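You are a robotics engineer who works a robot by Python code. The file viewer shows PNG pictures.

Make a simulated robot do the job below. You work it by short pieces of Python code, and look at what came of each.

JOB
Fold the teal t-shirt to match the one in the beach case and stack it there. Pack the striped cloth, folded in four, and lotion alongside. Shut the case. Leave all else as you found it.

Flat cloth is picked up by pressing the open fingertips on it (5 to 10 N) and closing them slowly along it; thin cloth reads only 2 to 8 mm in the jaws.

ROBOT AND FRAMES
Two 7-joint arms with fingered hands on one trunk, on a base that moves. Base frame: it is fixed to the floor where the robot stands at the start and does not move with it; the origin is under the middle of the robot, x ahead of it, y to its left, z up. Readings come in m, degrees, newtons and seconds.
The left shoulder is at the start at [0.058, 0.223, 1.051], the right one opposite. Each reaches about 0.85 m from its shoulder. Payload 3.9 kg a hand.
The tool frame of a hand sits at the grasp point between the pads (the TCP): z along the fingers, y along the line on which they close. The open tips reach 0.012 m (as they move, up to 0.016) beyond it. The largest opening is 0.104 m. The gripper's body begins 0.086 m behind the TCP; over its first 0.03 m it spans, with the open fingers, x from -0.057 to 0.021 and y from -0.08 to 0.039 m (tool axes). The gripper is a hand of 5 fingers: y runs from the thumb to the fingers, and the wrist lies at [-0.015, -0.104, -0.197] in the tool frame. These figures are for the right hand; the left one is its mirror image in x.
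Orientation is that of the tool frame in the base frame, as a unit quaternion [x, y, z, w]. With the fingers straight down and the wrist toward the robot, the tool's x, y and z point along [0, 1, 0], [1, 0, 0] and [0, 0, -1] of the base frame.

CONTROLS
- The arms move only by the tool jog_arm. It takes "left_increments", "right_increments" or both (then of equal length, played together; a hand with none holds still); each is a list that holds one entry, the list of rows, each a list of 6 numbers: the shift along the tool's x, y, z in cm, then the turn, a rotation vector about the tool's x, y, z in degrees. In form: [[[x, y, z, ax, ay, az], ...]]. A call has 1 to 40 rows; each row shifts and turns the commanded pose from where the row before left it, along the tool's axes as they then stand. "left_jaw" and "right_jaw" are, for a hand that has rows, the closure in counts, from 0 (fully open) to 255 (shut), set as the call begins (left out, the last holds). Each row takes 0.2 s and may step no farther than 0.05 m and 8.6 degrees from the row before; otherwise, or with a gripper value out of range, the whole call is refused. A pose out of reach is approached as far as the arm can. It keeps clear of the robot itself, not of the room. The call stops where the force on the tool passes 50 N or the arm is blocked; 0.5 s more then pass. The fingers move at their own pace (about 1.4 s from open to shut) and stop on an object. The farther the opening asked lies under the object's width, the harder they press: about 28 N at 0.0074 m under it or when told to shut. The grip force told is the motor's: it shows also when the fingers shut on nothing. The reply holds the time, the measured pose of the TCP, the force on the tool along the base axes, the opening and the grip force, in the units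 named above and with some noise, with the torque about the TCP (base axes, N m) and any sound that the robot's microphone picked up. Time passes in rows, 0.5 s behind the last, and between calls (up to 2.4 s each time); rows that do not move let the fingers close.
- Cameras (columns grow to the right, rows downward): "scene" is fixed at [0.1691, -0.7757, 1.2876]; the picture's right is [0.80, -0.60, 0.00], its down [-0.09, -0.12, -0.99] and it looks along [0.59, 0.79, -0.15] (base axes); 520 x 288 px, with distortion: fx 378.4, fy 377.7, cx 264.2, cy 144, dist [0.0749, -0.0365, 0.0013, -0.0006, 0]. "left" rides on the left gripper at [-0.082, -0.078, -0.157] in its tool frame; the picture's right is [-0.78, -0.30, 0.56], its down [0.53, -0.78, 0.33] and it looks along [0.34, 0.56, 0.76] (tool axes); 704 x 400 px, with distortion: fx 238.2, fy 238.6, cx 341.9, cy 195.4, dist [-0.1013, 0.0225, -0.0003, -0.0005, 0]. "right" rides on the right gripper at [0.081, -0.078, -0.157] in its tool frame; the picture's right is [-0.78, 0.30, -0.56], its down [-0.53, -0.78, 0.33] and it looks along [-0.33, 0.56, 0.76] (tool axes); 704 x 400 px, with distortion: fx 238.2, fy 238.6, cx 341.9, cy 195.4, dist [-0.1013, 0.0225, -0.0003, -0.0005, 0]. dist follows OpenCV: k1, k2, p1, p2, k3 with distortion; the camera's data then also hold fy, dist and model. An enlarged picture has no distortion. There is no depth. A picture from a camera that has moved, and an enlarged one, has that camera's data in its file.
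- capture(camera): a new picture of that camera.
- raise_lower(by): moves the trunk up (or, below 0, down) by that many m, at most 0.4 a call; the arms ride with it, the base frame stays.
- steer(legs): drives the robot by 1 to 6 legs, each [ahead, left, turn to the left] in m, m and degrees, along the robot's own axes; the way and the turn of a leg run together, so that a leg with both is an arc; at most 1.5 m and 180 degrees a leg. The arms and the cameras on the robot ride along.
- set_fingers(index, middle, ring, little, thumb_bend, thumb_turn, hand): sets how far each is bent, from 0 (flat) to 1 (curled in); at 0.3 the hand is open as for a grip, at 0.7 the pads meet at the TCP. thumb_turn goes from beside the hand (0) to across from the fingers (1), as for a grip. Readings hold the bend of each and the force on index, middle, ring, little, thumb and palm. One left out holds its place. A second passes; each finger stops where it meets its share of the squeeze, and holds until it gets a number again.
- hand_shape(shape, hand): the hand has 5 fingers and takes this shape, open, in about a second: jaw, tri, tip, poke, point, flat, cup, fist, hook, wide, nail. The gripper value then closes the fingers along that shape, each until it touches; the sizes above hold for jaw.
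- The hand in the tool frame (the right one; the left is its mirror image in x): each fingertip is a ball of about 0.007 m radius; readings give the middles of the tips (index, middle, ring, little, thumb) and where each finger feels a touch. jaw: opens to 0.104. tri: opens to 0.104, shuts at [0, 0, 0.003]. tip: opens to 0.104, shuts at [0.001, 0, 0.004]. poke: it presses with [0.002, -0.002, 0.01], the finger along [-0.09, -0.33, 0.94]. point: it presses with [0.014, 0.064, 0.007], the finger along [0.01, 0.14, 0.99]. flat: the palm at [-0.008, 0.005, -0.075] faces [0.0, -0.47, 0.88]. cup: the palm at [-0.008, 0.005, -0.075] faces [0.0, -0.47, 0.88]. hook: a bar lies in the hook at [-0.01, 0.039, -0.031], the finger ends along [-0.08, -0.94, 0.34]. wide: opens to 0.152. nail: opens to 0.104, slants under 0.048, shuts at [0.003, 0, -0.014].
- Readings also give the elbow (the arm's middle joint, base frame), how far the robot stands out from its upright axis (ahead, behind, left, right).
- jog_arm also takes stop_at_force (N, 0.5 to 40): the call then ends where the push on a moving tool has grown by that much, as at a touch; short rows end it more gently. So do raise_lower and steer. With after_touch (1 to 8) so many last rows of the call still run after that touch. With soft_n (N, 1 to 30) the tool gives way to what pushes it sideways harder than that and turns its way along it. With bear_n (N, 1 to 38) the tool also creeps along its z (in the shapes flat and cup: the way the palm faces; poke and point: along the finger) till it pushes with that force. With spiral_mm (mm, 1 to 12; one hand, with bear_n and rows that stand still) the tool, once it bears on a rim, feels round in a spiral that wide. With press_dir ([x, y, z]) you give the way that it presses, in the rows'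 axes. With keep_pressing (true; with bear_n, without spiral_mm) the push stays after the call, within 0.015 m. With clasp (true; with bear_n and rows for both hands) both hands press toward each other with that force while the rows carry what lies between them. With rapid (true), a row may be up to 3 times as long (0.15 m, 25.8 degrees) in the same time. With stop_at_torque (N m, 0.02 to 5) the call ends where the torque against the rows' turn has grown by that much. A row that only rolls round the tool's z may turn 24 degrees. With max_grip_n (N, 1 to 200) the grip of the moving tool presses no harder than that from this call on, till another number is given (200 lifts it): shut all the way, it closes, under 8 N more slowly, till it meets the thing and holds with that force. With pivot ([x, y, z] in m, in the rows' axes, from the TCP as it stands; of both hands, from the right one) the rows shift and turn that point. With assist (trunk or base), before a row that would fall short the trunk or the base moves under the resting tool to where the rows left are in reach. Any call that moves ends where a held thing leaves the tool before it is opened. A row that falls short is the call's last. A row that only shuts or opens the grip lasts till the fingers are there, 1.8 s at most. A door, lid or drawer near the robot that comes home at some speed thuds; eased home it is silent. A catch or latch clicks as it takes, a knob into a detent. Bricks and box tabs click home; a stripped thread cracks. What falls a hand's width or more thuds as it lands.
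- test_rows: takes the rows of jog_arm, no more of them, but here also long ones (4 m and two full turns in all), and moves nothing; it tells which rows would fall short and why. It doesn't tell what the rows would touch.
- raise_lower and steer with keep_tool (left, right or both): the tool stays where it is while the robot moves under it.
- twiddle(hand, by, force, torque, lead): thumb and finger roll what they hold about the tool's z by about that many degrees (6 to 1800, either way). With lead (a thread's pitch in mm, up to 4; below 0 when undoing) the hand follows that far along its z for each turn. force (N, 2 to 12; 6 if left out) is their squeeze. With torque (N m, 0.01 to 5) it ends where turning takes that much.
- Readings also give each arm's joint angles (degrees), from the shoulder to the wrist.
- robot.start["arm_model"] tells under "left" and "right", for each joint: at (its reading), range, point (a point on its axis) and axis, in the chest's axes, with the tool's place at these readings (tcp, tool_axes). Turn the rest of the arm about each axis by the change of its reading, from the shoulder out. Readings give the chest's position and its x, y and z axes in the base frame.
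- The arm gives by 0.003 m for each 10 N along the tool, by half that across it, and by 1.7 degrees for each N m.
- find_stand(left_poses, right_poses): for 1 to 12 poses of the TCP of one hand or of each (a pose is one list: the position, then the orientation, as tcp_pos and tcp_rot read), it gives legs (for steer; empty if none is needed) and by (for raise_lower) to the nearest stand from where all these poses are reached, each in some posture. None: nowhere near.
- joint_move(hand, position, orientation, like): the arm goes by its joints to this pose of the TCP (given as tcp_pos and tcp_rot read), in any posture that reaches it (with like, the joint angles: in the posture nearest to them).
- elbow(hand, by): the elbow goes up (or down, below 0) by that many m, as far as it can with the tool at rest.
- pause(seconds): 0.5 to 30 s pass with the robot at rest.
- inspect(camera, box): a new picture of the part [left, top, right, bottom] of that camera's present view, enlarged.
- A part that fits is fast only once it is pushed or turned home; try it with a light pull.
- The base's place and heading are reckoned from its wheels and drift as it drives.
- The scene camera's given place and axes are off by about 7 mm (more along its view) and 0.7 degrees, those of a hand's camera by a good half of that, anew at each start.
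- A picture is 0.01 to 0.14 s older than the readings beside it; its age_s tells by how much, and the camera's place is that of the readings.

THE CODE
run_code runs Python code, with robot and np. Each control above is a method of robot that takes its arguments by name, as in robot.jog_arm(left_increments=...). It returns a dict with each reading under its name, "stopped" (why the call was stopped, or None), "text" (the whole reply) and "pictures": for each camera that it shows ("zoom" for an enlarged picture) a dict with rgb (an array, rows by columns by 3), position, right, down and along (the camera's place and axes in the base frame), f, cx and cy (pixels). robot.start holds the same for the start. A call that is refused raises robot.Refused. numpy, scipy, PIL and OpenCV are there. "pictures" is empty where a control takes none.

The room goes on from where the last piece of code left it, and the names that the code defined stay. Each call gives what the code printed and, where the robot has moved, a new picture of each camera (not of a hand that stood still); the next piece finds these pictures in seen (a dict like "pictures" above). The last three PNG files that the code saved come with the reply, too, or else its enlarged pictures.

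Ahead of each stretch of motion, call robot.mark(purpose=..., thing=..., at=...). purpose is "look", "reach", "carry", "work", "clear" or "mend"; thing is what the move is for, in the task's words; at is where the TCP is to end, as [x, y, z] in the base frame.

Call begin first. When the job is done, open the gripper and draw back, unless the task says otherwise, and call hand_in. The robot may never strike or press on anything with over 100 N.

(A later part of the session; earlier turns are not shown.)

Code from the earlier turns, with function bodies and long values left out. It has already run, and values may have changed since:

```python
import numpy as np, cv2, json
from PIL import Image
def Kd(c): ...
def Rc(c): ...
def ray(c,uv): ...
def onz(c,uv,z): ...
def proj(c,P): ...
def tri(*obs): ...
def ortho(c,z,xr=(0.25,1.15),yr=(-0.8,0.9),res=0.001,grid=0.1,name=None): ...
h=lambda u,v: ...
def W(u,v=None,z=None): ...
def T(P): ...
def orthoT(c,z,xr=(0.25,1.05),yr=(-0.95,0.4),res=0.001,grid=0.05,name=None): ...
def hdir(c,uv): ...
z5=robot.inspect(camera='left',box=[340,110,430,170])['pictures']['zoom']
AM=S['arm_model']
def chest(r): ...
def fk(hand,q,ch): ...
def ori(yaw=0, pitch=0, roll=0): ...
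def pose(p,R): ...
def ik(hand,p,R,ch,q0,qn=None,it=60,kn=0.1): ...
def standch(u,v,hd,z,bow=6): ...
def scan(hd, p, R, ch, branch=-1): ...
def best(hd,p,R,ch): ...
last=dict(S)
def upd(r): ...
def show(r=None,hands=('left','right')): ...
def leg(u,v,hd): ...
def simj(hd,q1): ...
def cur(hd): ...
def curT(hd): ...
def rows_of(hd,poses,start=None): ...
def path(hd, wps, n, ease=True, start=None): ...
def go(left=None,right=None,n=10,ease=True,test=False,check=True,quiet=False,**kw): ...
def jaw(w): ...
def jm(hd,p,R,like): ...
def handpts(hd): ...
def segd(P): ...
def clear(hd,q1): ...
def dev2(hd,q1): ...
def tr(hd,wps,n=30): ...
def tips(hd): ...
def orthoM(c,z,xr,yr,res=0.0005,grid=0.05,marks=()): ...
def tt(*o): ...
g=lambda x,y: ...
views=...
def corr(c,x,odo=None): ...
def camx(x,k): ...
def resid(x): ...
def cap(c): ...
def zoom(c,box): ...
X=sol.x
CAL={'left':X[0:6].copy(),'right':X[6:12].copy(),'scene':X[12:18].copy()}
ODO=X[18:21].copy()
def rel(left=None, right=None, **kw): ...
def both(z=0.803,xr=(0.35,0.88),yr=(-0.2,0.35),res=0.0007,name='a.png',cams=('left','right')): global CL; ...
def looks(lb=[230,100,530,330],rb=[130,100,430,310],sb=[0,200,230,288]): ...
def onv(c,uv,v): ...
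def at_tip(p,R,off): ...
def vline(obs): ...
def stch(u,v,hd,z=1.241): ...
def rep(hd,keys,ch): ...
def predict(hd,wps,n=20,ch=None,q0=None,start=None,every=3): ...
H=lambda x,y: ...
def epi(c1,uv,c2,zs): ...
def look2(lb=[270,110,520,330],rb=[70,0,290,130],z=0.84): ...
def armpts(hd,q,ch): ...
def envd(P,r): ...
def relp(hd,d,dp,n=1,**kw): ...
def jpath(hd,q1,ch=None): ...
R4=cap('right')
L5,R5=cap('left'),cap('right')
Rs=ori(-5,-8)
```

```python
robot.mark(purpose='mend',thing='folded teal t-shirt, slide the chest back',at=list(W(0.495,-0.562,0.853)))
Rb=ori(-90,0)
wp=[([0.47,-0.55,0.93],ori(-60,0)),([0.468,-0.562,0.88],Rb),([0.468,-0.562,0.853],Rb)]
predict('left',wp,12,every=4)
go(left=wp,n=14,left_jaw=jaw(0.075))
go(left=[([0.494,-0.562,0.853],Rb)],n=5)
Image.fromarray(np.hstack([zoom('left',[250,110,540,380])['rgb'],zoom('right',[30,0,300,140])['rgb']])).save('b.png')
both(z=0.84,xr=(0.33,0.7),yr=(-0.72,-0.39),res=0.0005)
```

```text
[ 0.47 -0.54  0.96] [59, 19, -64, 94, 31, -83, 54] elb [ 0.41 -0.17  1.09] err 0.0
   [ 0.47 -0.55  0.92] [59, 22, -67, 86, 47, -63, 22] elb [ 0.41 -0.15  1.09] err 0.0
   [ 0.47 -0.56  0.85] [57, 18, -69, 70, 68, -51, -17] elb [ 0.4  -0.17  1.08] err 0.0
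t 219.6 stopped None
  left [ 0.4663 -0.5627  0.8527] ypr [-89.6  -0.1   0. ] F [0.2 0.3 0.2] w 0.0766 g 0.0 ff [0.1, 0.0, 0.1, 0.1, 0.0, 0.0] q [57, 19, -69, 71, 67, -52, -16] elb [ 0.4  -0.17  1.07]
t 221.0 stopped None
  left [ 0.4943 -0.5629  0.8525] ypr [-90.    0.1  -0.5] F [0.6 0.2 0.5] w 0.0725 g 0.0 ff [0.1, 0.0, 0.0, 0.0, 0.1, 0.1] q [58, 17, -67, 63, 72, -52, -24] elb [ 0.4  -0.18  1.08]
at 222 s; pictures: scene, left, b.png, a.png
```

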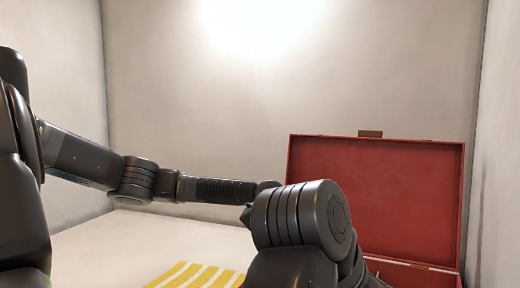

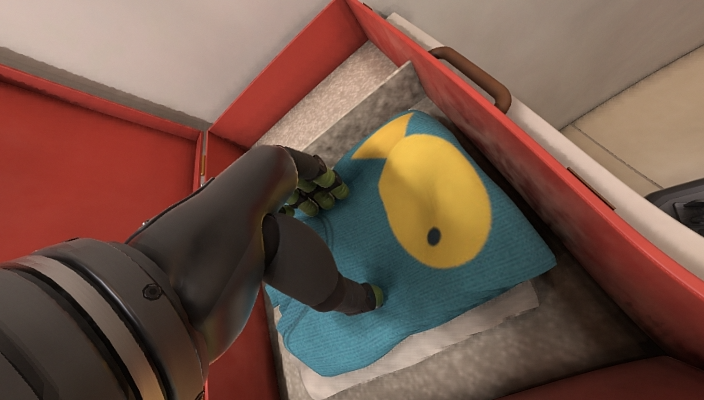

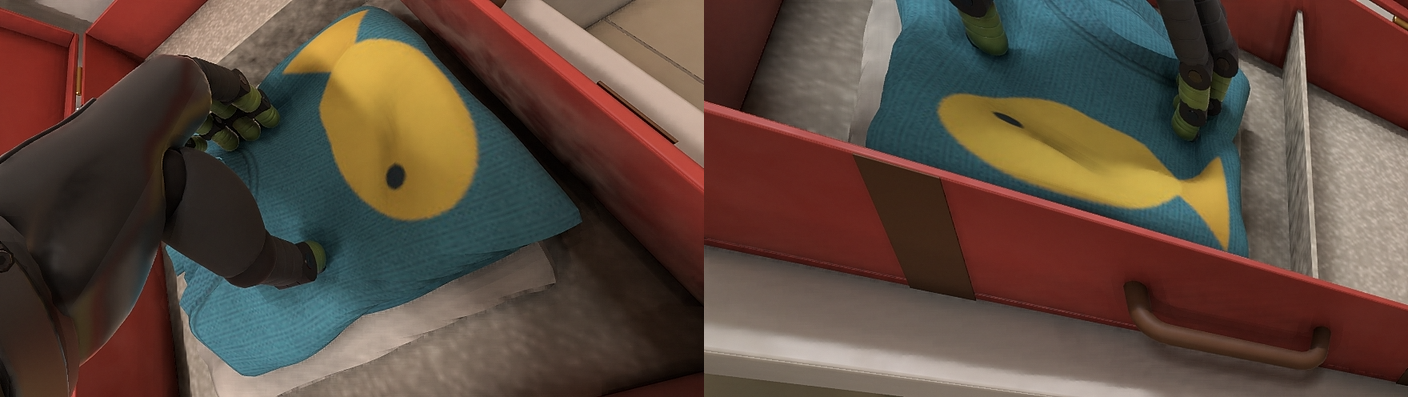

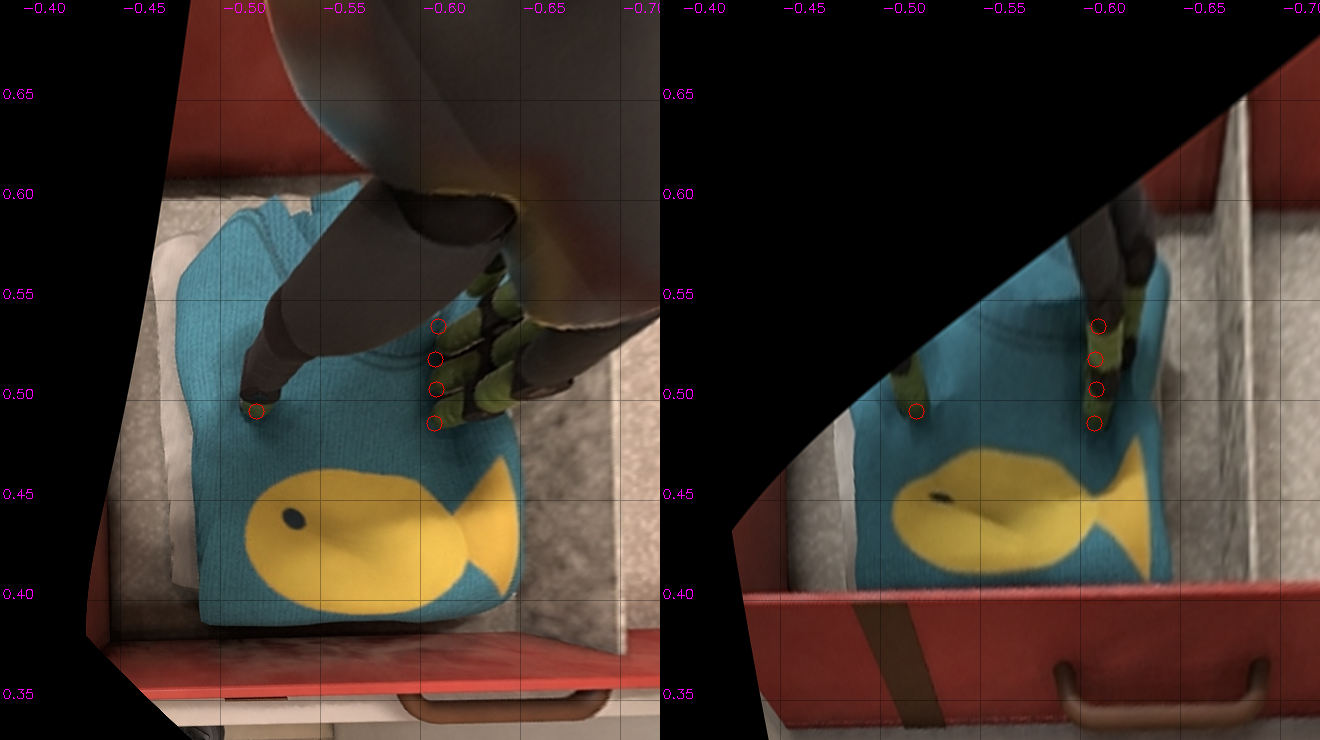

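```python
go(left=[([0.508,-0.560,0.853],Rb)],n=3,left_jaw=jaw(0.083))
robot.mark(purpose='clear',thing='folded teal t-shirt',at=list(W(0.50,-0.47,0.99)))
go(left=[([0.508,-0.558,0.89],Rb),([0.50,-0.47,0.99],ori(-55,0))],n=9)
Image.fromarray(zoom('left',[300,40,600,290])['rgb']).resize((1408,794),Image.LANCZOS).save('b.png')
Image.fromarray(zoom('right',[50,0,280,120])['rgb']).resize((1408,794),Image.LANCZOS).save('c.png')
both(z=0.84,xr=(0.33,0.7),yr=(-0.72,-0.39),res=0.0005)
```

```text
t 224.8 stopped None
  left [ 0.509  -0.5599  0.8535] ypr [-90.1   0.3   0.2] F [-0.4 -0.  -0.1] w 0.0839 g 0.1 ff [0.1, 0.1, 0.1, 0.0, 0.0, 0.0] q [59, 17, -66, 60, 73, -52, -27] elb [ 0.4  -0.18  1.08]
t 227.3 stopped None
  left [ 0.4992 -0.4704  0.9897] ypr [-55.2   0.2   0.1] F [ 0.5  0.2 -0.2] w 0.0841 g 0.0 ff [0.0, 0.1, 0.0, 0.1, 0.1, 0.1] q [63, 36, -64, 102, 49, -72, 35] elb [ 0.43 -0.08  1.12]
at 229 s; pictures: scene, left, b.png, c.png, a.png
```

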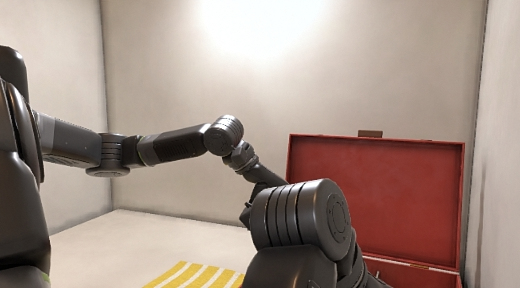

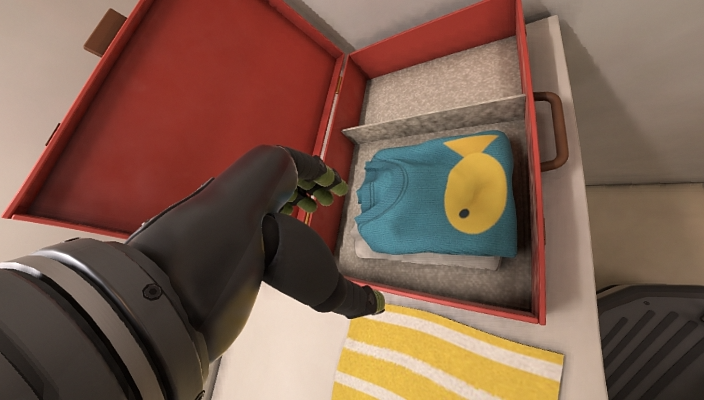

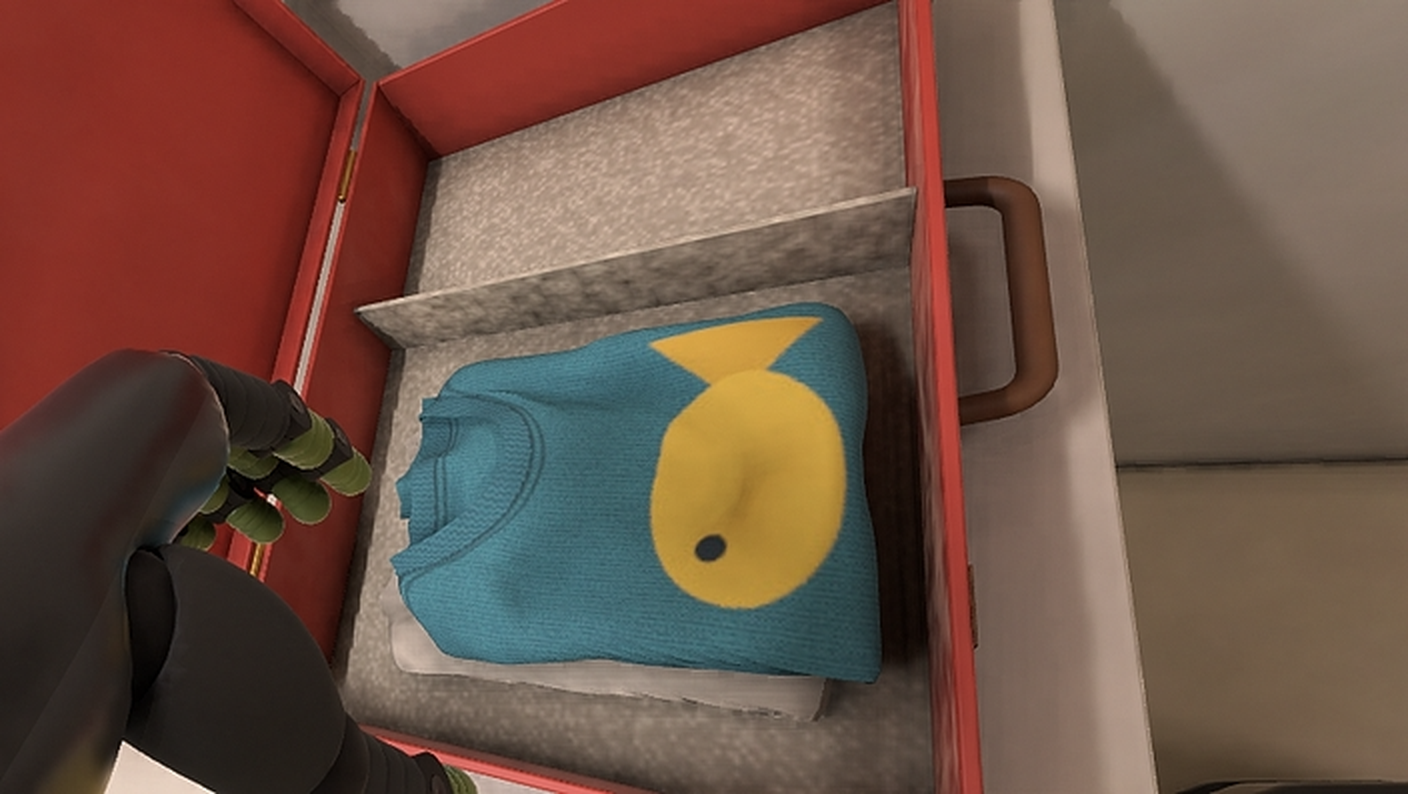

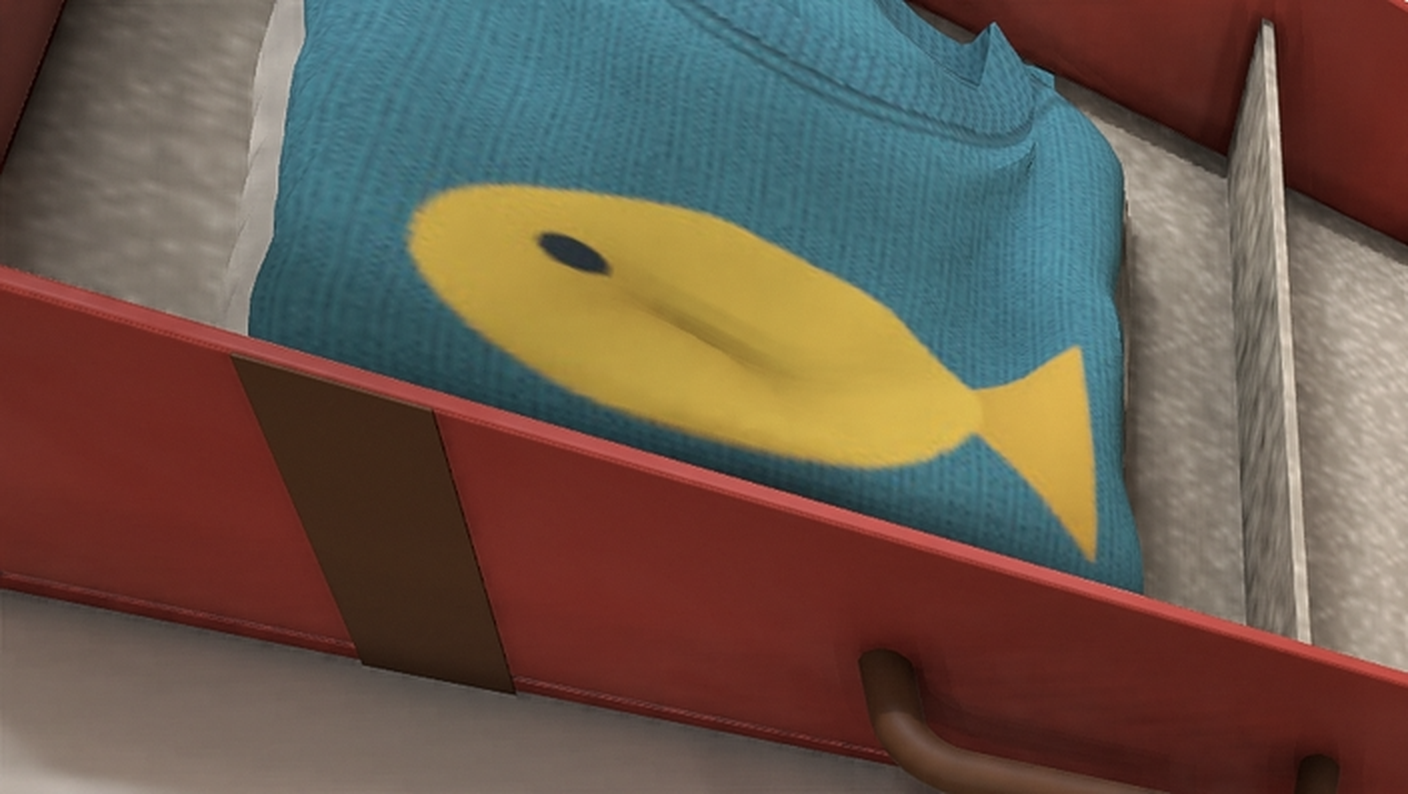

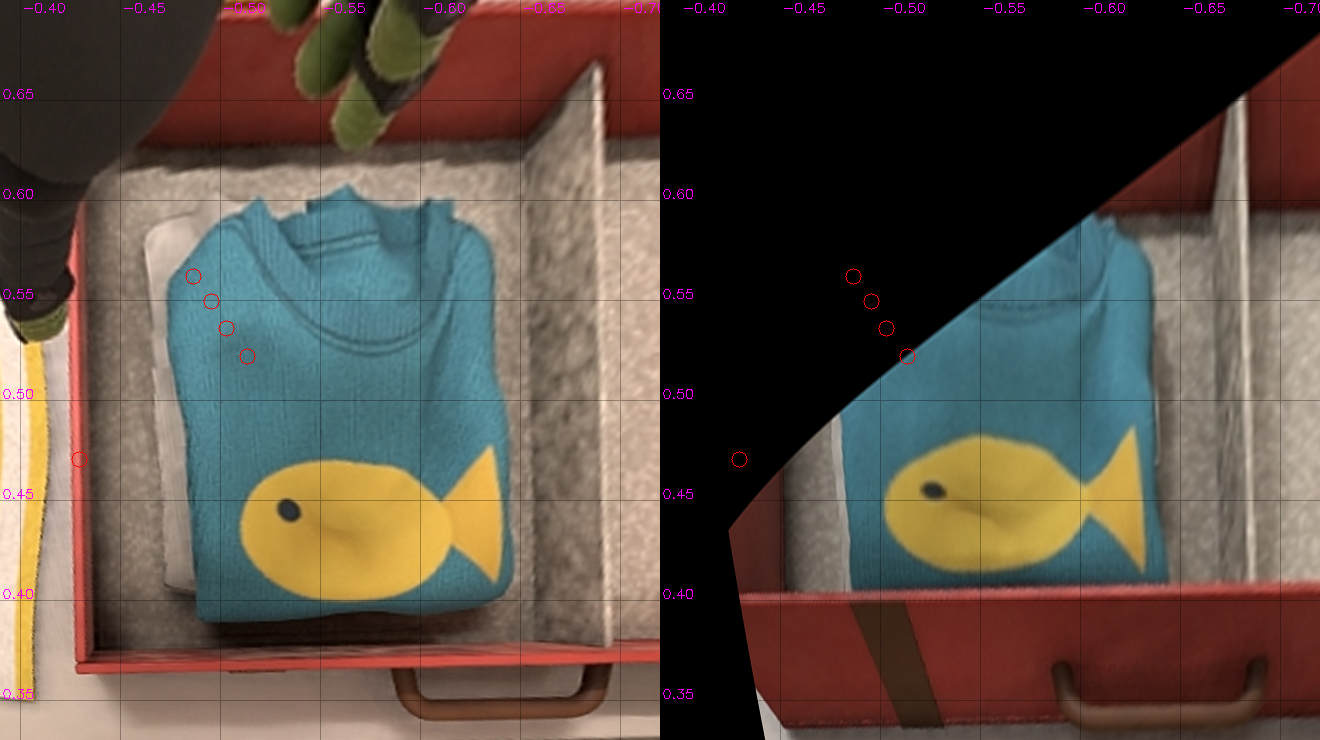

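```python
cs={k:camx(X,k) for k in views}
L6=cap('left')
ims=[orthoM(cs[k],0.825,(0.68,0.92),(-0.52,-0.32),0.0005) for k in('R0','L0','R1','L1')]
Image.fromarray(np.hstack(ims)).save('a.png')
z5c=corr(z5,CAL['left'],ODO)
Image.fromarray(np.hstack([orthoM(z5c,z,(0.68,0.92),(-0.52,-0.32),0.0005) for z in(0.80,0.828)])).save('b.png')
print('tab',tt((cs['S'],(358.5,130)),(cs['R2'],(491,26)),(cs['R1'],(473,158))),tt((cs['S'],(382.5,131)),(cs['R2'],(515,55)),(cs['R1'],(490,170))))
print('case FL',tt((L6,(546,323)),(R4,(37,322))),'FR',tt((L5,(392,45)),(R5,(361,128))),'BR',tt((L5,(306,108)),(R5,(338,21))),'div back',tt((L6,(342,131)),(R4,(373,197))),'div front',tt((L6,(527,94)),(R4,(322,391))))
print('lid outer TL',tt((L6,(2,217)),(L5,(138,214))))
Image.fromarray(zoom('left',[60,0,260,120])['rgb']).save('c.png')
```

```text
tab (array([ 0.7529, -0.6015,  1.1749]), [0.0005, 0.001, 0.0005]) (array([ 0.7663, -0.6599,  1.1758]), [0.0016, 0.0002, 0.0017])
case FL (array([ 0.3673, -0.432 ,  0.876 ]), [0.0006, 0.0006]) FR (array([ 0.3754, -0.854 ,  0.8708]), [0.0014, 0.0014]) BR (array([ 0.667 , -0.8513,  0.8691]), [0.0014, 0.0014]) div back (array([ 0.6393, -0.6624,  0.8705]), [0.0002, 0.0002]) div front (array([ 0.3759, -0.6954,  0.8368]), [0.0017, 0.0017])
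lid outer TL (array([ 0.7412, -0.4212,  1.1591]), [0.0027, 0.0027])
at 232 s; pictures: a.png, b.png, c.png
```

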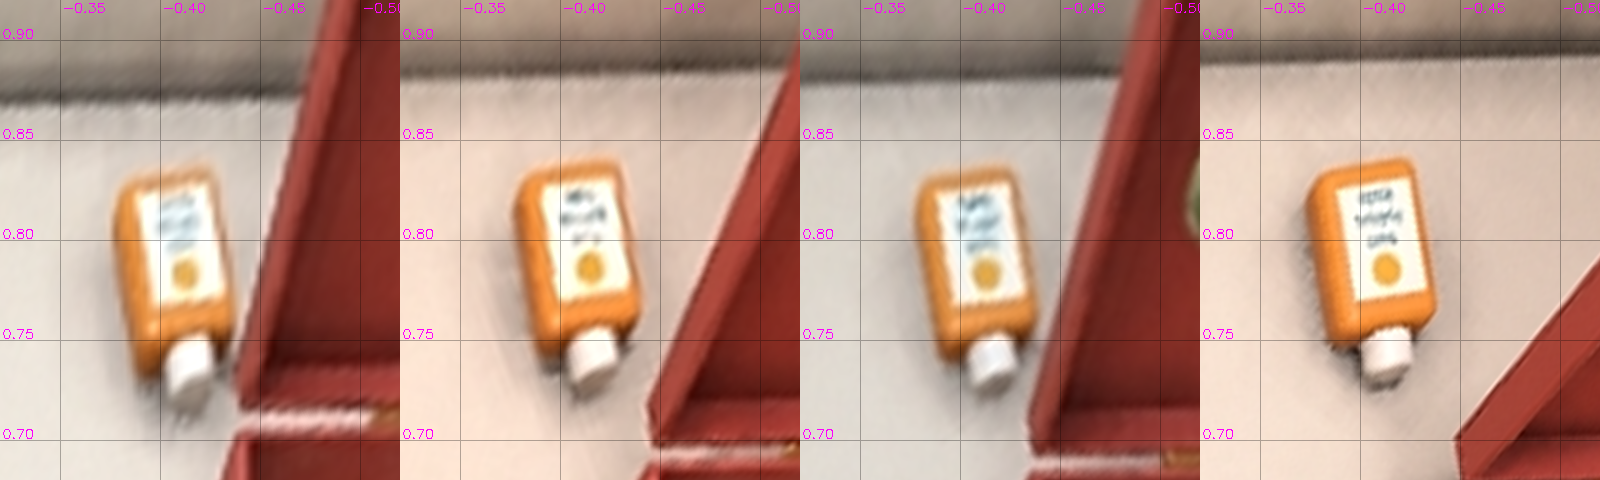

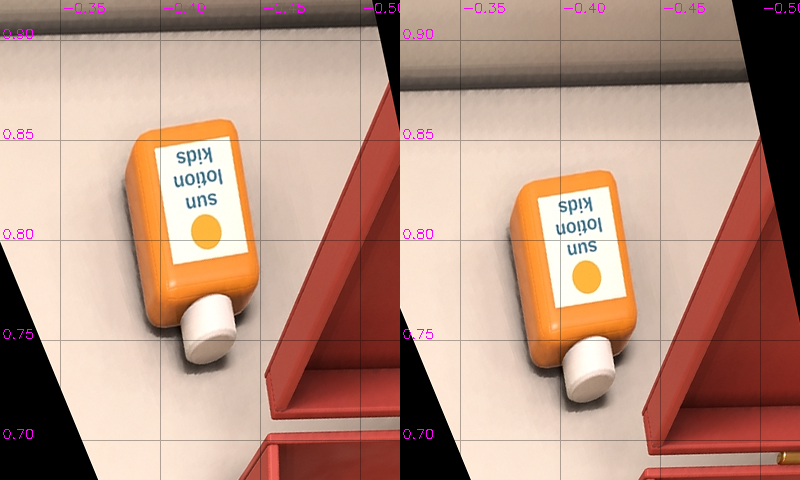

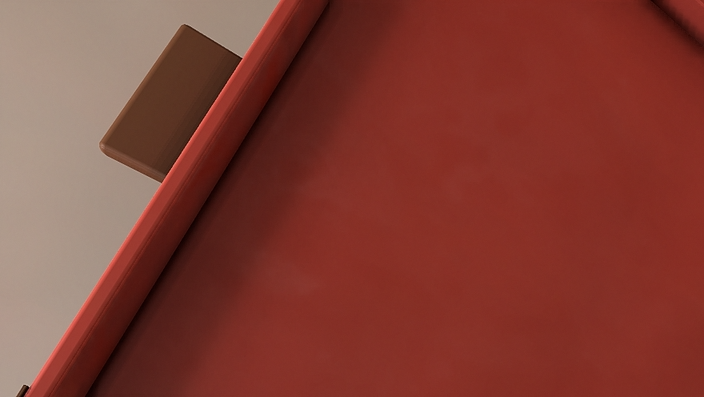

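```python
def rep2(hd,p,R,ch):
    rg=np.array(AM[hd]['range']);o=scan(hd,W(p),R,ch);res=[]
    for br in('nat','flip'):
        bb=None
        for m,q,e in o:
            qq=q.copy()
            if br=='flip':
                qq[4]-=180*np.sign(q[4]);qq[5]*=-1;qq[6]-=180*np.sign(q[6])
                if q[4]<0 or q[6]<0: continue
            mm=min((qq-rg[:,0]).min(),(rg[:,1]-qq).min())
            P,r=armpts(hd,qq,ch);d=min(envd(P[:7],r[:7]).values())
            if d>0.01 and (bb is None or mm>bb[0]): bb=(round(mm),qq.round().astype(int).tolist(),round(float(d),2))
        res.append(bb)
    return res
K=[('fold1',[0.47,-0.36,0.813],ori()),('fold1 up',[0.50,-0.36,0.95],ori()),('pinch2 +90',[0.47,-0.28,0.815],ori(90)),('pinch2 -90',[0.47,-0.28,0.815],ori(-90)),('cloth hang',[0.52,-0.757,0.93],ori()),('cloth down',[0.43,-0.757,0.83],ori()),
   ('lotion',[0.796,-0.409,0.82],ori(-81,0,25)),('lotion place',[0.585,-0.76,0.825],ori(-45,0,25)),('lotion place0',[0.585,-0.76,0.825],ori(0,0,25)),('tab',[0.76,-0.63,1.18],ori(0,20)),('tab mid',[0.50,-0.63,1.16],ori(0,40)),('tab shut',[0.345,-0.63,0.89],ori(0,60))]
for st in((0.14,-0.16,0,1.241),(0.14,-0.22,0,1.241)):
    print(st);ch=stch(*st)
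    for nm,p,R in K: print('  ',nm,rep2('right',p,R,ch))
```

```text
(0.14, -0.16, 0, 1.241)
   fold1 [(17, [-15, 17, -12, 127, 1, -74, 21], 0.09), (-10, [84, 46, -140, 127, -174, 66, -60], 0.09)]
   fold1 up [(6, [7, 19, -12, 138, 11, -104, 23], 0.1), (6, [15, 39, -26, 138, -158, 98, -135], 0.11)]
   pinch2 +90 [(37, [20, 40, -42, 107, 71, -70, -51], 0.08), None]
   pinch2 -90 [(0, [2, -19, -22, 101, -57, -115, 92], 0.11), (19, [80, 12, -122, 101, -105, 96, 6], 0.16)]
   cloth hang [(50, [-16, 62, 27, 87, 73, -61, -17], 0.05), None]
   cloth down [(46, [-17, 36, 44, 89, 60, -69, -38], 0.05), None]
   lotion [(39, [57, 16, -71, 48, 15, -75, 132], 0.04), (32, [74, 15, -114, 48, -132, 65, -32], 0.04)]
   lotion place [(70, [22, 77, -53, 72, 67, -15, 63], 0.07), (51, [15, 75, -44, 72, -113, 17, -121], 0.07)]
   lotion place0 [None, None]
   tab [(66, [91, 66, -75, 75, 76, -49, 12], 0.13), (6, [122, 64, -121, 75, -88, 35, -166], 0.14)]
   tab mid [(13, [23, 21, 60, 131, 55, -101, -23], 0.06), (4, [-57, 55, 73, 131, -110, 34, -168], 0.15)]
   tab shut [(24, [-42, 4, 50, 101, -36, 54, 66], 0.15), (4, [-62, 30, 25, 101, -159, -49, -159], 0.15)]
(0.14, -0.22, 0, 1.241)
   fold1 [(18, [-16, -3, -12, 126, -12, -74, 9], 0.09), (-2, [91, 23, -149, 126, -166, 70, -41], 0.09)]
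   fold1 up [(7, [3, -15, -9, 137, -18, -103, -5], 0.11), (7, [112, 34, -138, 137, -144, 66, -59], 0.19)]
   pinch2 +90 [(38, [23, 31, -46, 106, 63, -71, -44], 0.06), None]
   pinch2 -90 [(-2, [3, -24, -26, 92, -59, -117, 99], 0.12), (21, [81, 1, -123, 92, -98, 94, 7], 0.16)]
   cloth hang [(45, [-17, 58, 27, 99, 64, -64, -6], 0.05), (-3, [-65, 81, 48, 99, -100, 37, -175], 0.04)]
   cloth down [(43, [-20, 30, 42, 101, 54, -70, -30], 0.05), (-5, [-71, 73, 36, 101, -107, 19, -176], 0.05)]
   lotion [(32, [62, 9, -82, 43, 23, -76, 138], 0.04), (30, [74, 7, -116, 43, -129, 68, -31], 0.04)]
   lotion place [(59, [46, 80, -86, 85, 27, -18, 111], 0.05), (29, [-7, 59, -3, 85, -135, 36, -120], 0.07)]
   lotion place0 [None, None]
   tab [(60, [96, 64, -82, 84, 69, -50, 26], 0.08), (23, [121, 62, -119, 84, -101, 38, -149], 0.08)]
   tab mid [(3, [-17, 42, 53, 141, 59, -64, 10], 0.13), (3, [-25, 46, 55, 141, -122, 58, -166], 0.12)]
   tab shut [(21, [-40, 80, -51, 109, 81, 94, -27], 0.05), (-2, [-65, 30, 17, 109, -151, -47, -174], 0.15)]
at 232 s; pictures: none, as the robot has not moved
```

```python
x,y,a=last['robot x, y, heading'];st0=np.r_[T([x,y,0])[:2],a-30];st1=np.array([0.135,-0.185,0.]);print(st0)
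ok=True
for s in np.linspace(0,1,8):
    ch=stch(*(st0+(st1-st0)*s));d={hd:{k:round(float(v),2) for k,v in envd(*armpts(hd,last[hd+'_joint angles'],ch)).items()} for hd in('left','right')};print(d)
    ok&=min(min(x.values()) for x in d.values())>0.035
if ok:
    robot.mark(purpose='reach',thing='striped cloth',at=list(W(0.468,-0.18,0.813)))
    r=upd(robot.steer(legs=[leg(*st1)]));show();print(r['robot x, y, heading'],r['stands out'])
```

```text
[ 9.000e-04 -2.881e-01 -3.050e+01]
{'left': {'lid': 0.11, 'box': 0.1, 'tab': 0.17, 'wall': 0.32}, 'right': {'lid': 0.42, 'box': 0.16, 'tab': 0.18, 'wall': 0.09}}
{'left': {'lid': 0.08, 'box': 0.1, 'tab': 0.17, 'wall': 0.28}, 'right': {'lid': 0.37, 'box': 0.12, 'tab': 0.16, 'wall': 0.12}}
{'left': {'lid': 0.05, 'box': 0.1, 'tab': 0.17, 'wall': 0.25}, 'right': {'lid': 0.32, 'box': 0.09, 'tab': 0.15, 'wall': 0.13}}
{'left': {'lid': 0.07, 'box': 0.13, 'tab': 0.17, 'wall': 0.23}, 'right': {'lid': 0.28, 'box': 0.08, 'tab': 0.15, 'wall': 0.14}}
{'left': {'lid': 0.11, 'box': 0.17, 'tab': 0.17, 'wall': 0.2}, 'right': {'lid': 0.23, 'box': 0.08, 'tab': 0.15, 'wall': 0.15}}
{'left': {'lid': 0.17, 'box': 0.21, 'tab': 0.17, 'wall': 0.18}, 'right': {'lid': 0.19, 'box': 0.08, 'tab': 0.15, 'wall': 0.16}}
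{'left': {'lid': 0.23, 'box': 0.27, 'tab': 0.17, 'wall': 0.15}, 'right': {'lid': 0.14, 'box': 0.08, 'tab': 0.15, 'wall': 0.18}}
{'left': {'lid': 0.28, 'box': 0.32, 'tab': 0.17, 'wall': 0.12}, 'right': {'lid': 0.1, 'box': 0.08, 'tab': 0.15, 'wall': 0.2}}
t 234.7 stopped None
  left [ 0.6581 -0.0899  0.9884] ypr [-24.9   0.2   0.2] F [ 0.8 -0.1 -0.5] w 0.0841 g 0.0 ff [0.0, 0.0, 0.1, 0.1, 0.0, 0.0] q [64, 36, -64, 102, 50, -72, 35] elb [0.4  0.21 1.12]
  right [ 0.4921 -0.4656  0.9699] ypr [-0.  -0.1 -0.1] F [-0.1  0.  -1. ] w 0.095 g 0.0 ff [0.1, 0.0, 0.0, 0.1, 0.0, 0.0] q [5, 38, -1, 139, -149, 98, -152] elb [ 0.18 -0.62  0.98]
[0.2129, -0.0973, 30.1] [0.599, 0.33, 0.476, 0.503]
at 235 s; pictures: scene, right, left
```

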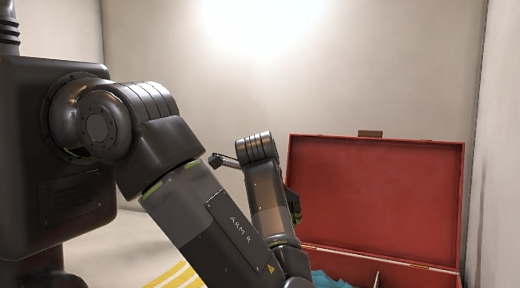

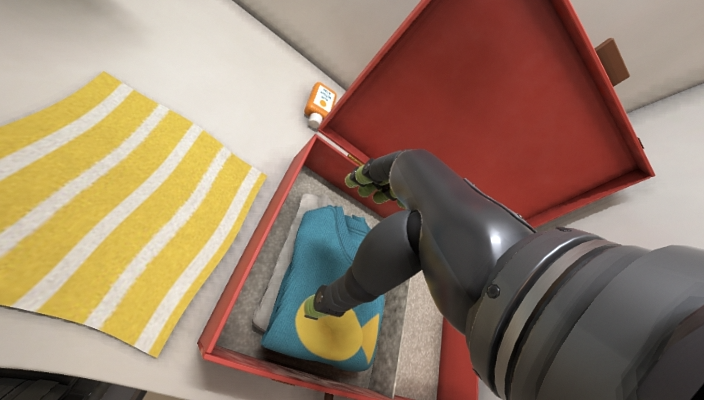

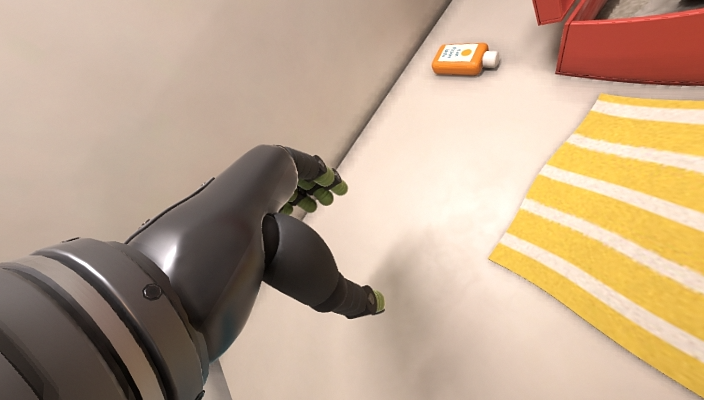

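```python
show()
from PIL import Image
for c in ['scene','left','right']:
    p=cap(c)
    print(c, type(p))
```

```text
t 234.7 stopped None
  left [ 0.6581 -0.0899  0.9884] ypr [-24.9   0.2   0.2] F [ 0.8 -0.1 -0.5] w 0.0841 g 0.0 ff [0.0, 0.0, 0.1, 0.1, 0.0, 0.0] q [64, 36, -64, 102, 50, -72, 35] elb [0.4  0.21 1.12]
  right [ 0.4921 -0.4656  0.9699] ypr [-0.  -0.1 -0.1] F [-0.1  0.  -1. ] w 0.095 g 0.0 ff [0.1, 0.0, 0.0, 0.1, 0.0, 0.0] q [5, 38, -1, 139, -149, 98, -152] elb [ 0.18 -0.62  0.98]
scene <class 'dict'>
left <class 'dict'>
right <class 'dict'>
at 237 s; pictures: none, as the robot has not moved
```

```python
for c in ['scene','left','right']:
    p=cap(c)
    Image.fromarray(p['rgb']).save(c+'.png')
```

```text
at 239 s; pictures: scene.png, left.png, right.png
```

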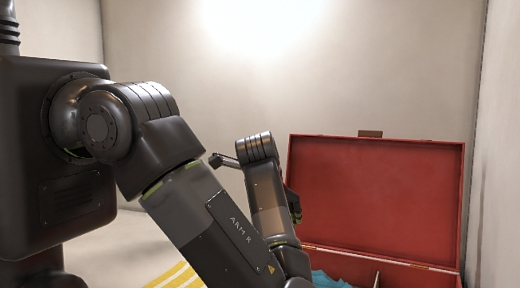

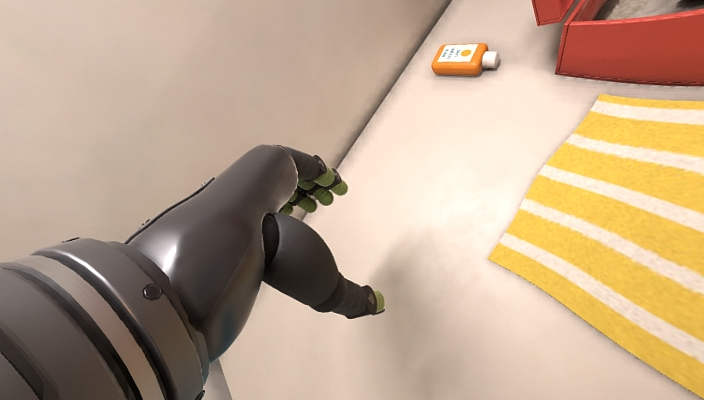

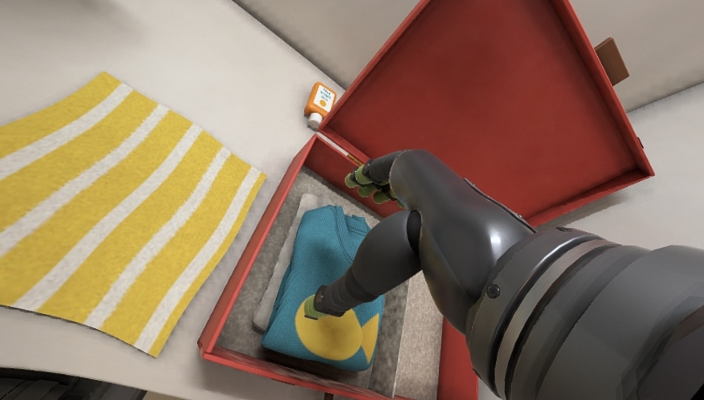

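```python
print(AM['right']['range'])
ch=chest(last)
q0=np.array(last['right_joint angles'])
Rf=ori(13,0,0)
for z in (0.87,0.9,0.95):
    q1,e,pts=ik('right',W(0.468,-0.368,z),Rf,ch,[-15,17,-12,127,1,-74,21],[-15,17,-12,127,1,-74,21])
    print(z,q1.round(),e,T(pts[3]).round(2),dev2('right',q1),jpath('right',q1))
simj('right',q1)
```

```text
[[-66.0, 170.0], [-23.0, 147.0], [-147.0, 147.0], [2.0, 144.0], [-164.0, 164.0], [-115.0, 115.0], [-172.0, 172.0]]
0.87 [ -7.  21. -14. 134.  13. -83.  13.] 4.32030263317414e-16 [ 0.13 -0.53  0.94] (np.float64(0.0), np.float64(0.347), np.float64(0.0)) {'lid': 0.054, 'box': 0.011, 'tab': 0.05, 'wall': 0.191}
0.9 [ -3.  21. -13. 137.  15. -90.  14.] 2.4325725179083646e-16 [ 0.14 -0.53  0.93] (np.float64(0.013), np.float64(0.356), np.float64(0.0)) {'lid': 0.063, 'box': 0.026, 'tab': 0.08, 'wall': 0.191}
0.95 [   5.   20.  -12.  142.   18. -102.   15.] 3.9414182401650433e-16 [ 0.19 -0.52  0.94] (np.float64(0.055), np.float64(0.371), np.float64(0.0)) {'lid': 0.077, 'box': 0.066, 'tab': 0.112, 'wall': 0.191}
  tcp [ 0.49 -0.47  0.97] elb [ 0.18 -0.62  0.99] wr [ 0.39 -0.48  1.17]
  tcp [ 0.5  -0.33  1.04] elb [ 0.18 -0.61  0.98] wr [ 0.38 -0.47  1.16]
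  tcp [ 0.48 -0.26  1.16] elb [ 0.18 -0.59  0.97] wr [ 0.38 -0.46  1.16]
  tcp [ 0.47 -0.29  1.28] elb [ 0.19 -0.58  0.96] wr [ 0.38 -0.45  1.16]
  tcp [ 0.5  -0.38  1.33] elb [ 0.19 -0.57  0.96] wr [ 0.38 -0.44  1.15]
  tcp [ 0.56 -0.47  1.28] elb [ 0.19 -0.56  0.95] wr [ 0.38 -0.43  1.15]
  tcp [ 0.59 -0.48  1.16] elb [ 0.19 -0.55  0.95] wr [ 0.37 -0.42  1.15]
  tcp [ 0.56 -0.43  1.03] elb [ 0.19 -0.54  0.94] wr [ 0.37 -0.42  1.15]
  tcp [ 0.47 -0.37  0.95] elb [ 0.19 -0.52  0.94] wr [ 0.37 -0.41  1.15]
at 239 s; pictures: none, as the robot has not moved
```

```python
from scipy.optimize import minimize
ch=chest(last);q0=np.array(last['right_joint angles'])
Rf=ori(13,0,0)
qe,e,pts=ik('right',W(0.468,-0.362,0.90),Rf,ch,[-15,17,-12,127,1,-74,21],[-15,17,-12,127,1,-74,21])
def seg(qa,qb,n=11):
    pa=fk('right',qa,ch)[0];pb=fk('right',qb,ch)[0];Ps=[];cl=9;dv=0
    for s in np.linspace(0,1,n):
        q=qa+(qb-qa)*s;P=fk('right',q,ch)[0];Ps.append(P)
        d=pb-pa;t=np.clip((P-pa)@d/(d@d),0,1);dv=max(dv,np.linalg.norm(P-pa-t*d))
        if 0<s<1: cl=min(cl,min(envd(*armpts('right',q,ch)).values()))
    Ps=np.array(Ps)
    return np.linalg.norm(np.diff(Ps,axis=0),axis=1).sum(),dv,cl,Ps[:,2].min()-min(pa[2],pb[2])
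def cost(qm):
    a=seg(q0,qm);b=seg(qm,qe)
    c=a[0]+b[0]+0.002*(np.abs(qm-q0)[:4].sum()+np.abs(qe-qm)[:4].sum())+0.002*(np.abs(qm-q0).max()+np.abs(qe-qm).max())
    for x in(a,b): c+=20*max(0,x[1]-0.14)+20*max(0,0.045-x[2])+20*max(0,-0.01-x[3])
    return c
res=[]
for j5 in(-110,-70,-20):
    qm=(q0+qe)/2;qm[4]=j5;qm[5]=-5
    r=minimize(cost,qm,method='Powell',bounds=[(a+5,b-3) for a,b in AM['right']['range']],options=dict(maxfev=700,xtol=1,ftol=1e-3))
    print(r.x.round(),round(r.fun,3),np.round(seg(q0,r.x),3),np.round(seg(r.x,qe),3),T(fk('right',r.x,ch)[0]).round(2));res.append(r)
qm=(q0+qe)/2;print(cost(qm),np.round(seg(q0,qm),3),np.round(seg(qm,qe),3))
```

```text
[-18.  20. -20. 138. -13.   1. -13.] 1.457 [ 0.578  0.129  0.065 -0.001] [0.254 0.055 0.045 0.   ] [ 0.5  -0.28  1.1 ]
[-11.  39. -30.  72. -75.  13. -49.] 5.765 [ 0.473  0.136 -0.055  0.   ] [ 0.44   0.14  -0.055  0.   ] [ 0.47 -0.51  0.61]
[ -1.  42. -28. 135. -11.   4.   2.] 1.481 [0.517 0.111 0.069 0.   ] [0.293 0.077 0.044 0.   ] [ 0.51 -0.25  1.1 ]
1.8677638931441034 [0.497 0.147 0.084 0.   ] [0.528 0.146 0.038 0.   ]
at 239 s; pictures: none, as the robot has not moved
```

```python
qL=np.array(last['left_joint angles']);PL,rL=armpts('left',qL,ch)
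def dLR(q):
    P,r=armpts('right',q,ch);return (np.linalg.norm(P[:,None]-PL[None],axis=2)-r[:,None]-rL[None]).min()
def cost2(x):
    qm=np.r_[x[:5],-22,x[5]]
    c=cost(qm)
    c+=20*max(0,0.06-min(dLR(q0+(qm-q0)*s) for s in np.linspace(0,1,8)))
    return c
bd=[(a+5,b-3) for a,b in AM['right']['range']];bd=bd[:5]+bd[6:]
for x0 in([-18,20,-20,138,-13,-13],[-5,30,-15,137,-11,0]):
    r=minimize(cost2,x0,method='Nelder-Mead',options=dict(maxfev=500,initial_simplex=np.vstack([x0,np.array(x0)+8*np.eye(6)*[1,1,1,-1,1,1]])))
    qm=np.r_[r.x[:5],-22,r.x[5]]
    print(qm.round(),round(r.fun,3),np.round(seg(q0,qm),3),np.round(seg(qm,qe),3),T(fk('right',qm,ch)[0]).round(2),min(dLR(q0+(qm-q0)*s) for s in np.linspace(0,1,12)))
    simj('right',qm)
```

```text
[ -7.  29. -25. 146. -25. -22.  -0.] 1.505 [0.613 0.138 0.081 0.   ] [0.281 0.055 0.045 0.   ] [ 0.52 -0.29  1.14] 0.05733102432914211
  tcp [ 0.49 -0.47  0.97] elb [ 0.18 -0.62  0.99] wr [ 0.39 -0.48  1.17]
  tcp [ 0.48 -0.36  0.99] elb [ 0.18 -0.61  0.98] wr [ 0.38 -0.47  1.16]
  tcp [ 0.45 -0.27  1.04] elb [ 0.17 -0.6   0.98] wr [ 0.37 -0.45  1.14]
  tcp [ 0.42 -0.23  1.12] elb [ 0.16 -0.6   0.97] wr [ 0.37 -0.44  1.13]
  tcp [ 0.42 -0.22  1.19] elb [ 0.16 -0.59  0.97] wr [ 0.36 -0.43  1.13]
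  tcp [ 0.43 -0.25  1.24] elb [ 0.15 -0.59  0.96] wr [ 0.35 -0.42  1.12]
  tcp [ 0.47 -0.28  1.24] elb [ 0.14 -0.58  0.96] wr [ 0.34 -0.4   1.11]
  tcp [ 0.5 -0.3  1.2] elb [ 0.13 -0.57  0.96] wr [ 0.33 -0.39  1.11]
  tcp [ 0.52 -0.29  1.14] elb [ 0.13 -0.57  0.95] wr [ 0.31 -0.38  1.1 ]
[ -3.  37. -18. 146. -14. -22.  10.] 1.501 [0.613 0.14  0.085 0.   ] [0.3   0.058 0.045 0.   ] [ 0.53 -0.31  1.16] 0.06254977280969967
  tcp [ 0.49 -0.47  0.97] elb [ 0.18 -0.62  0.99] wr [ 0.39 -0.48  1.17]
  tcp [ 0.48 -0.36  1.  ] elb [ 0.18 -0.61  0.99] wr [ 0.38 -0.47  1.16]
  tcp [ 0.45 -0.28  1.06] elb [ 0.18 -0.61  0.98] wr [ 0.38 -0.46  1.15]
  tcp [ 0.43 -0.24  1.13] elb [ 0.17 -0.61  0.98] wr [ 0.37 -0.45  1.15]
  tcp [ 0.42 -0.24  1.21] elb [ 0.17 -0.61  0.98] wr [ 0.36 -0.45  1.14]
  tcp [ 0.44 -0.27  1.26] elb [ 0.16 -0.61  0.98] wr [ 0.36 -0.44  1.14]
  tcp [ 0.48 -0.3   1.26] elb [ 0.16 -0.61  0.98] wr [ 0.35 -0.43  1.13]
  tcp [ 0.52 -0.32  1.22] elb [ 0.15 -0.61  0.98] wr [ 0.34 -0.42  1.13]
  tcp [ 0.53 -0.31  1.16] elb [ 0.15 -0.61  0.98] wr [ 0.33 -0.42  1.12]
at 239 s; pictures: none, as the robot has not moved
```

```python
qm=np.array([-3,33,-16,139,-15,-28,6.])
print(np.round(seg(q0,qm),3),np.round(seg(qm,qe),3),min(dLR(q0+(qm-q0)*s) for s in np.linspace(0,1,12)),dev2('right',qm),jpath('right',qm))
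Pm,Rm,_,_=fk('right',qm,ch);print(T(Pm))
predict('right',[((0.468,-0.362,0.90),Rf)],n=15,q0=qm,start=(Pm,Rm))
robot.mark(purpose='reach',thing='striped cloth',at=list(W(0.468,-0.365,0.815)))
try:
    jm('right',T(Pm),Rm,qm)
except robot.Refused as ex: print('refused',ex)
```

```text
[0.65  0.189 0.084 0.   ] [0.251 0.043 0.041 0.   ] 0.05325821611109363 (np.float64(0.061), np.float64(0.243), np.float64(0.0)) {'lid': 0.104, 'box': 0.075, 'tab': 0.151, 'wall': 0.191}
[ 0.576  -0.358   1.1029]
   [ 0.55 -0.36  1.06] [-4, 32, -18, 143, -10, -44, 7] elb [ 0.14 -0.58  0.96] err 0.0
   [ 0.53 -0.36  1.02] [-4, 31, -20, 144, -5, -57, 10] elb [ 0.14 -0.57  0.96] err 0.006
   [ 0.51 -0.36  0.98] [-3, 28, -19, 144, 1, -71, 12] elb [ 0.15 -0.56  0.95] err 0.004
   [ 0.49 -0.36  0.94] [-2, 26, -18, 142, 7, -82, 15] elb [ 0.15 -0.55  0.94] err 0.0
   [ 0.47 -0.36  0.9 ] [-2, 24, -16, 137, 14, -90, 18] elb [ 0.15 -0.54  0.94] err 0.0
t 244.8 stopped None
  right [ 0.5757 -0.3586  1.1046] ypr [ 63.6  47.4 -60.8] F [ 0.5 -0.2  0.2] w 0.095 g 0.0 ff [0.0, 0.1, 0.0, 0.0, 0.0, 0.0] q [34, 64, -63, 139, -47, -52, 61] elb [ 0.24 -0.7   1.11]
at 245 s; pictures: scene, right
```

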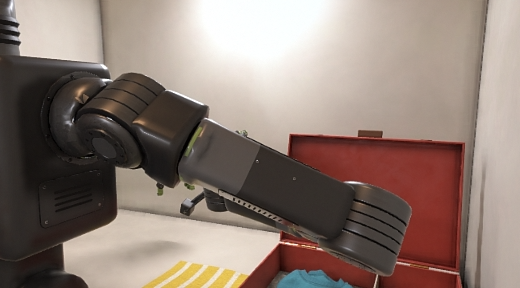

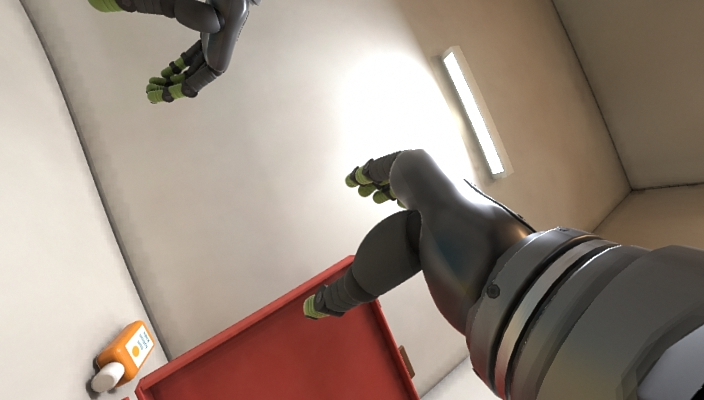

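```python
RfR=ori(13,0,0);RfL=ori(-13,0,0)
wR=[((0.50,-0.365,0.95),RfR),((0.468,-0.366,0.87),RfR)]
wL=[((0.52,-0.15,0.95),RfL),((0.468,-0.178,0.87),RfL)]
qa=predict('right',wR,n=18);qb=predict('left',wL,n=18)
print(tr('right',wR),tr('left',wL))
ch=chest(last)
print(envd(*armpts('right',qa,ch)),envd(*armpts('left',qb,ch)))
for hd,q in(('right',qa),('left',qb)):
    P,R,_,_=fk(hd,q,ch);s=1 if hd=='right' else -1
    print(hd,'cam',T(P+R@np.array([0.081*s,-0.078,-0.157])),'little',T(P+R@np.array([-0.043*s,0.057,-0.019])),'side',T(P+R@np.array([-0.058*s,0.0,-0.08])))
```

```text
[ 0.57 -0.36  1.1 ] [40, 62, -62, 144, -22, -61, 52] elb [ 0.26 -0.7   1.12] err 0.001
   [ 0.55 -0.36  1.07] [40, 59, -57, 144, -2, -69, 48] elb [ 0.27 -0.68  1.11] err 0.009
   [ 0.54 -0.36  1.03] [38, 56, -51, 144, 13, -78, 47] elb [ 0.27 -0.68  1.09] err 0.002
   [ 0.52 -0.36  0.99] [38, 55, -51, 141, 25, -81, 51] elb [ 0.28 -0.67  1.09] err 0.0
   [ 0.5  -0.37  0.94] [35, 54, -51, 136, 32, -81, 53] elb [ 0.27 -0.67  1.08] err 0.0
   [ 0.47 -0.37  0.87] [23, 56, -56, 134, 18, -72, 57] elb [ 0.23 -0.67  1.06] err 0.0
   [ 0.61 -0.11  0.99] [61, 36, -65, 111, 44, -78, 46] elb [0.39 0.21 1.11] err 0.0
   [ 0.57 -0.13  0.98] [59, 34, -67, 118, 38, -84, 55] elb [0.39 0.2  1.1 ] err 0.0
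   [ 0.54 -0.14  0.96] [56, 32, -70, 123, 32, -90, 63] elb [0.39 0.19 1.08] err 0.0
   [ 0.51 -0.15  0.94] [53, 29, -73, 126, 26, -94, 69] elb [0.38 0.18 1.07] err 0.0
   [ 0.49 -0.17  0.91] [49, 28, -77, 126, 20, -94, 72] elb [0.37 0.17 1.05] err 0.0
   [ 0.47 -0.18  0.87] [45, 26, -82, 124, 13, -91, 74] elb [0.36 0.16 1.03] err 0.0
right hand would fall short: row 6, 7, 9 (row 6: joint 4 at its end (1 is at the shoulder); short by 0.005 m and 3.0 degrees; another posture of the arm reaches the last pose; with assist the robot looks for a place from which the rows are in reach) every row is in reach
{'lid': np.float64(0.10308518441823389), 'box': np.float64(0.012501047608595377), 'tab': np.float64(0.04999999999999997), 'wall': np.float64(0.1335)} {'lid': np.float64(0.23601842329815595), 'box': np.float64(0.20307738237808304), 'tab': np.float64(0.04999999999999997), 'wall': np.float64(0.17160000000000003)}
right cam [ 0.3738 -0.3046  1.027 ] little [ 0.5332 -0.3951  0.889 ] side [ 0.481  -0.4225  0.95  ]
left cam [ 0.3738 -0.2394  1.027 ] little [ 0.5332 -0.1489  0.889 ] side [ 0.481  -0.1215  0.95  ]
at 247 s; pictures: scene
```

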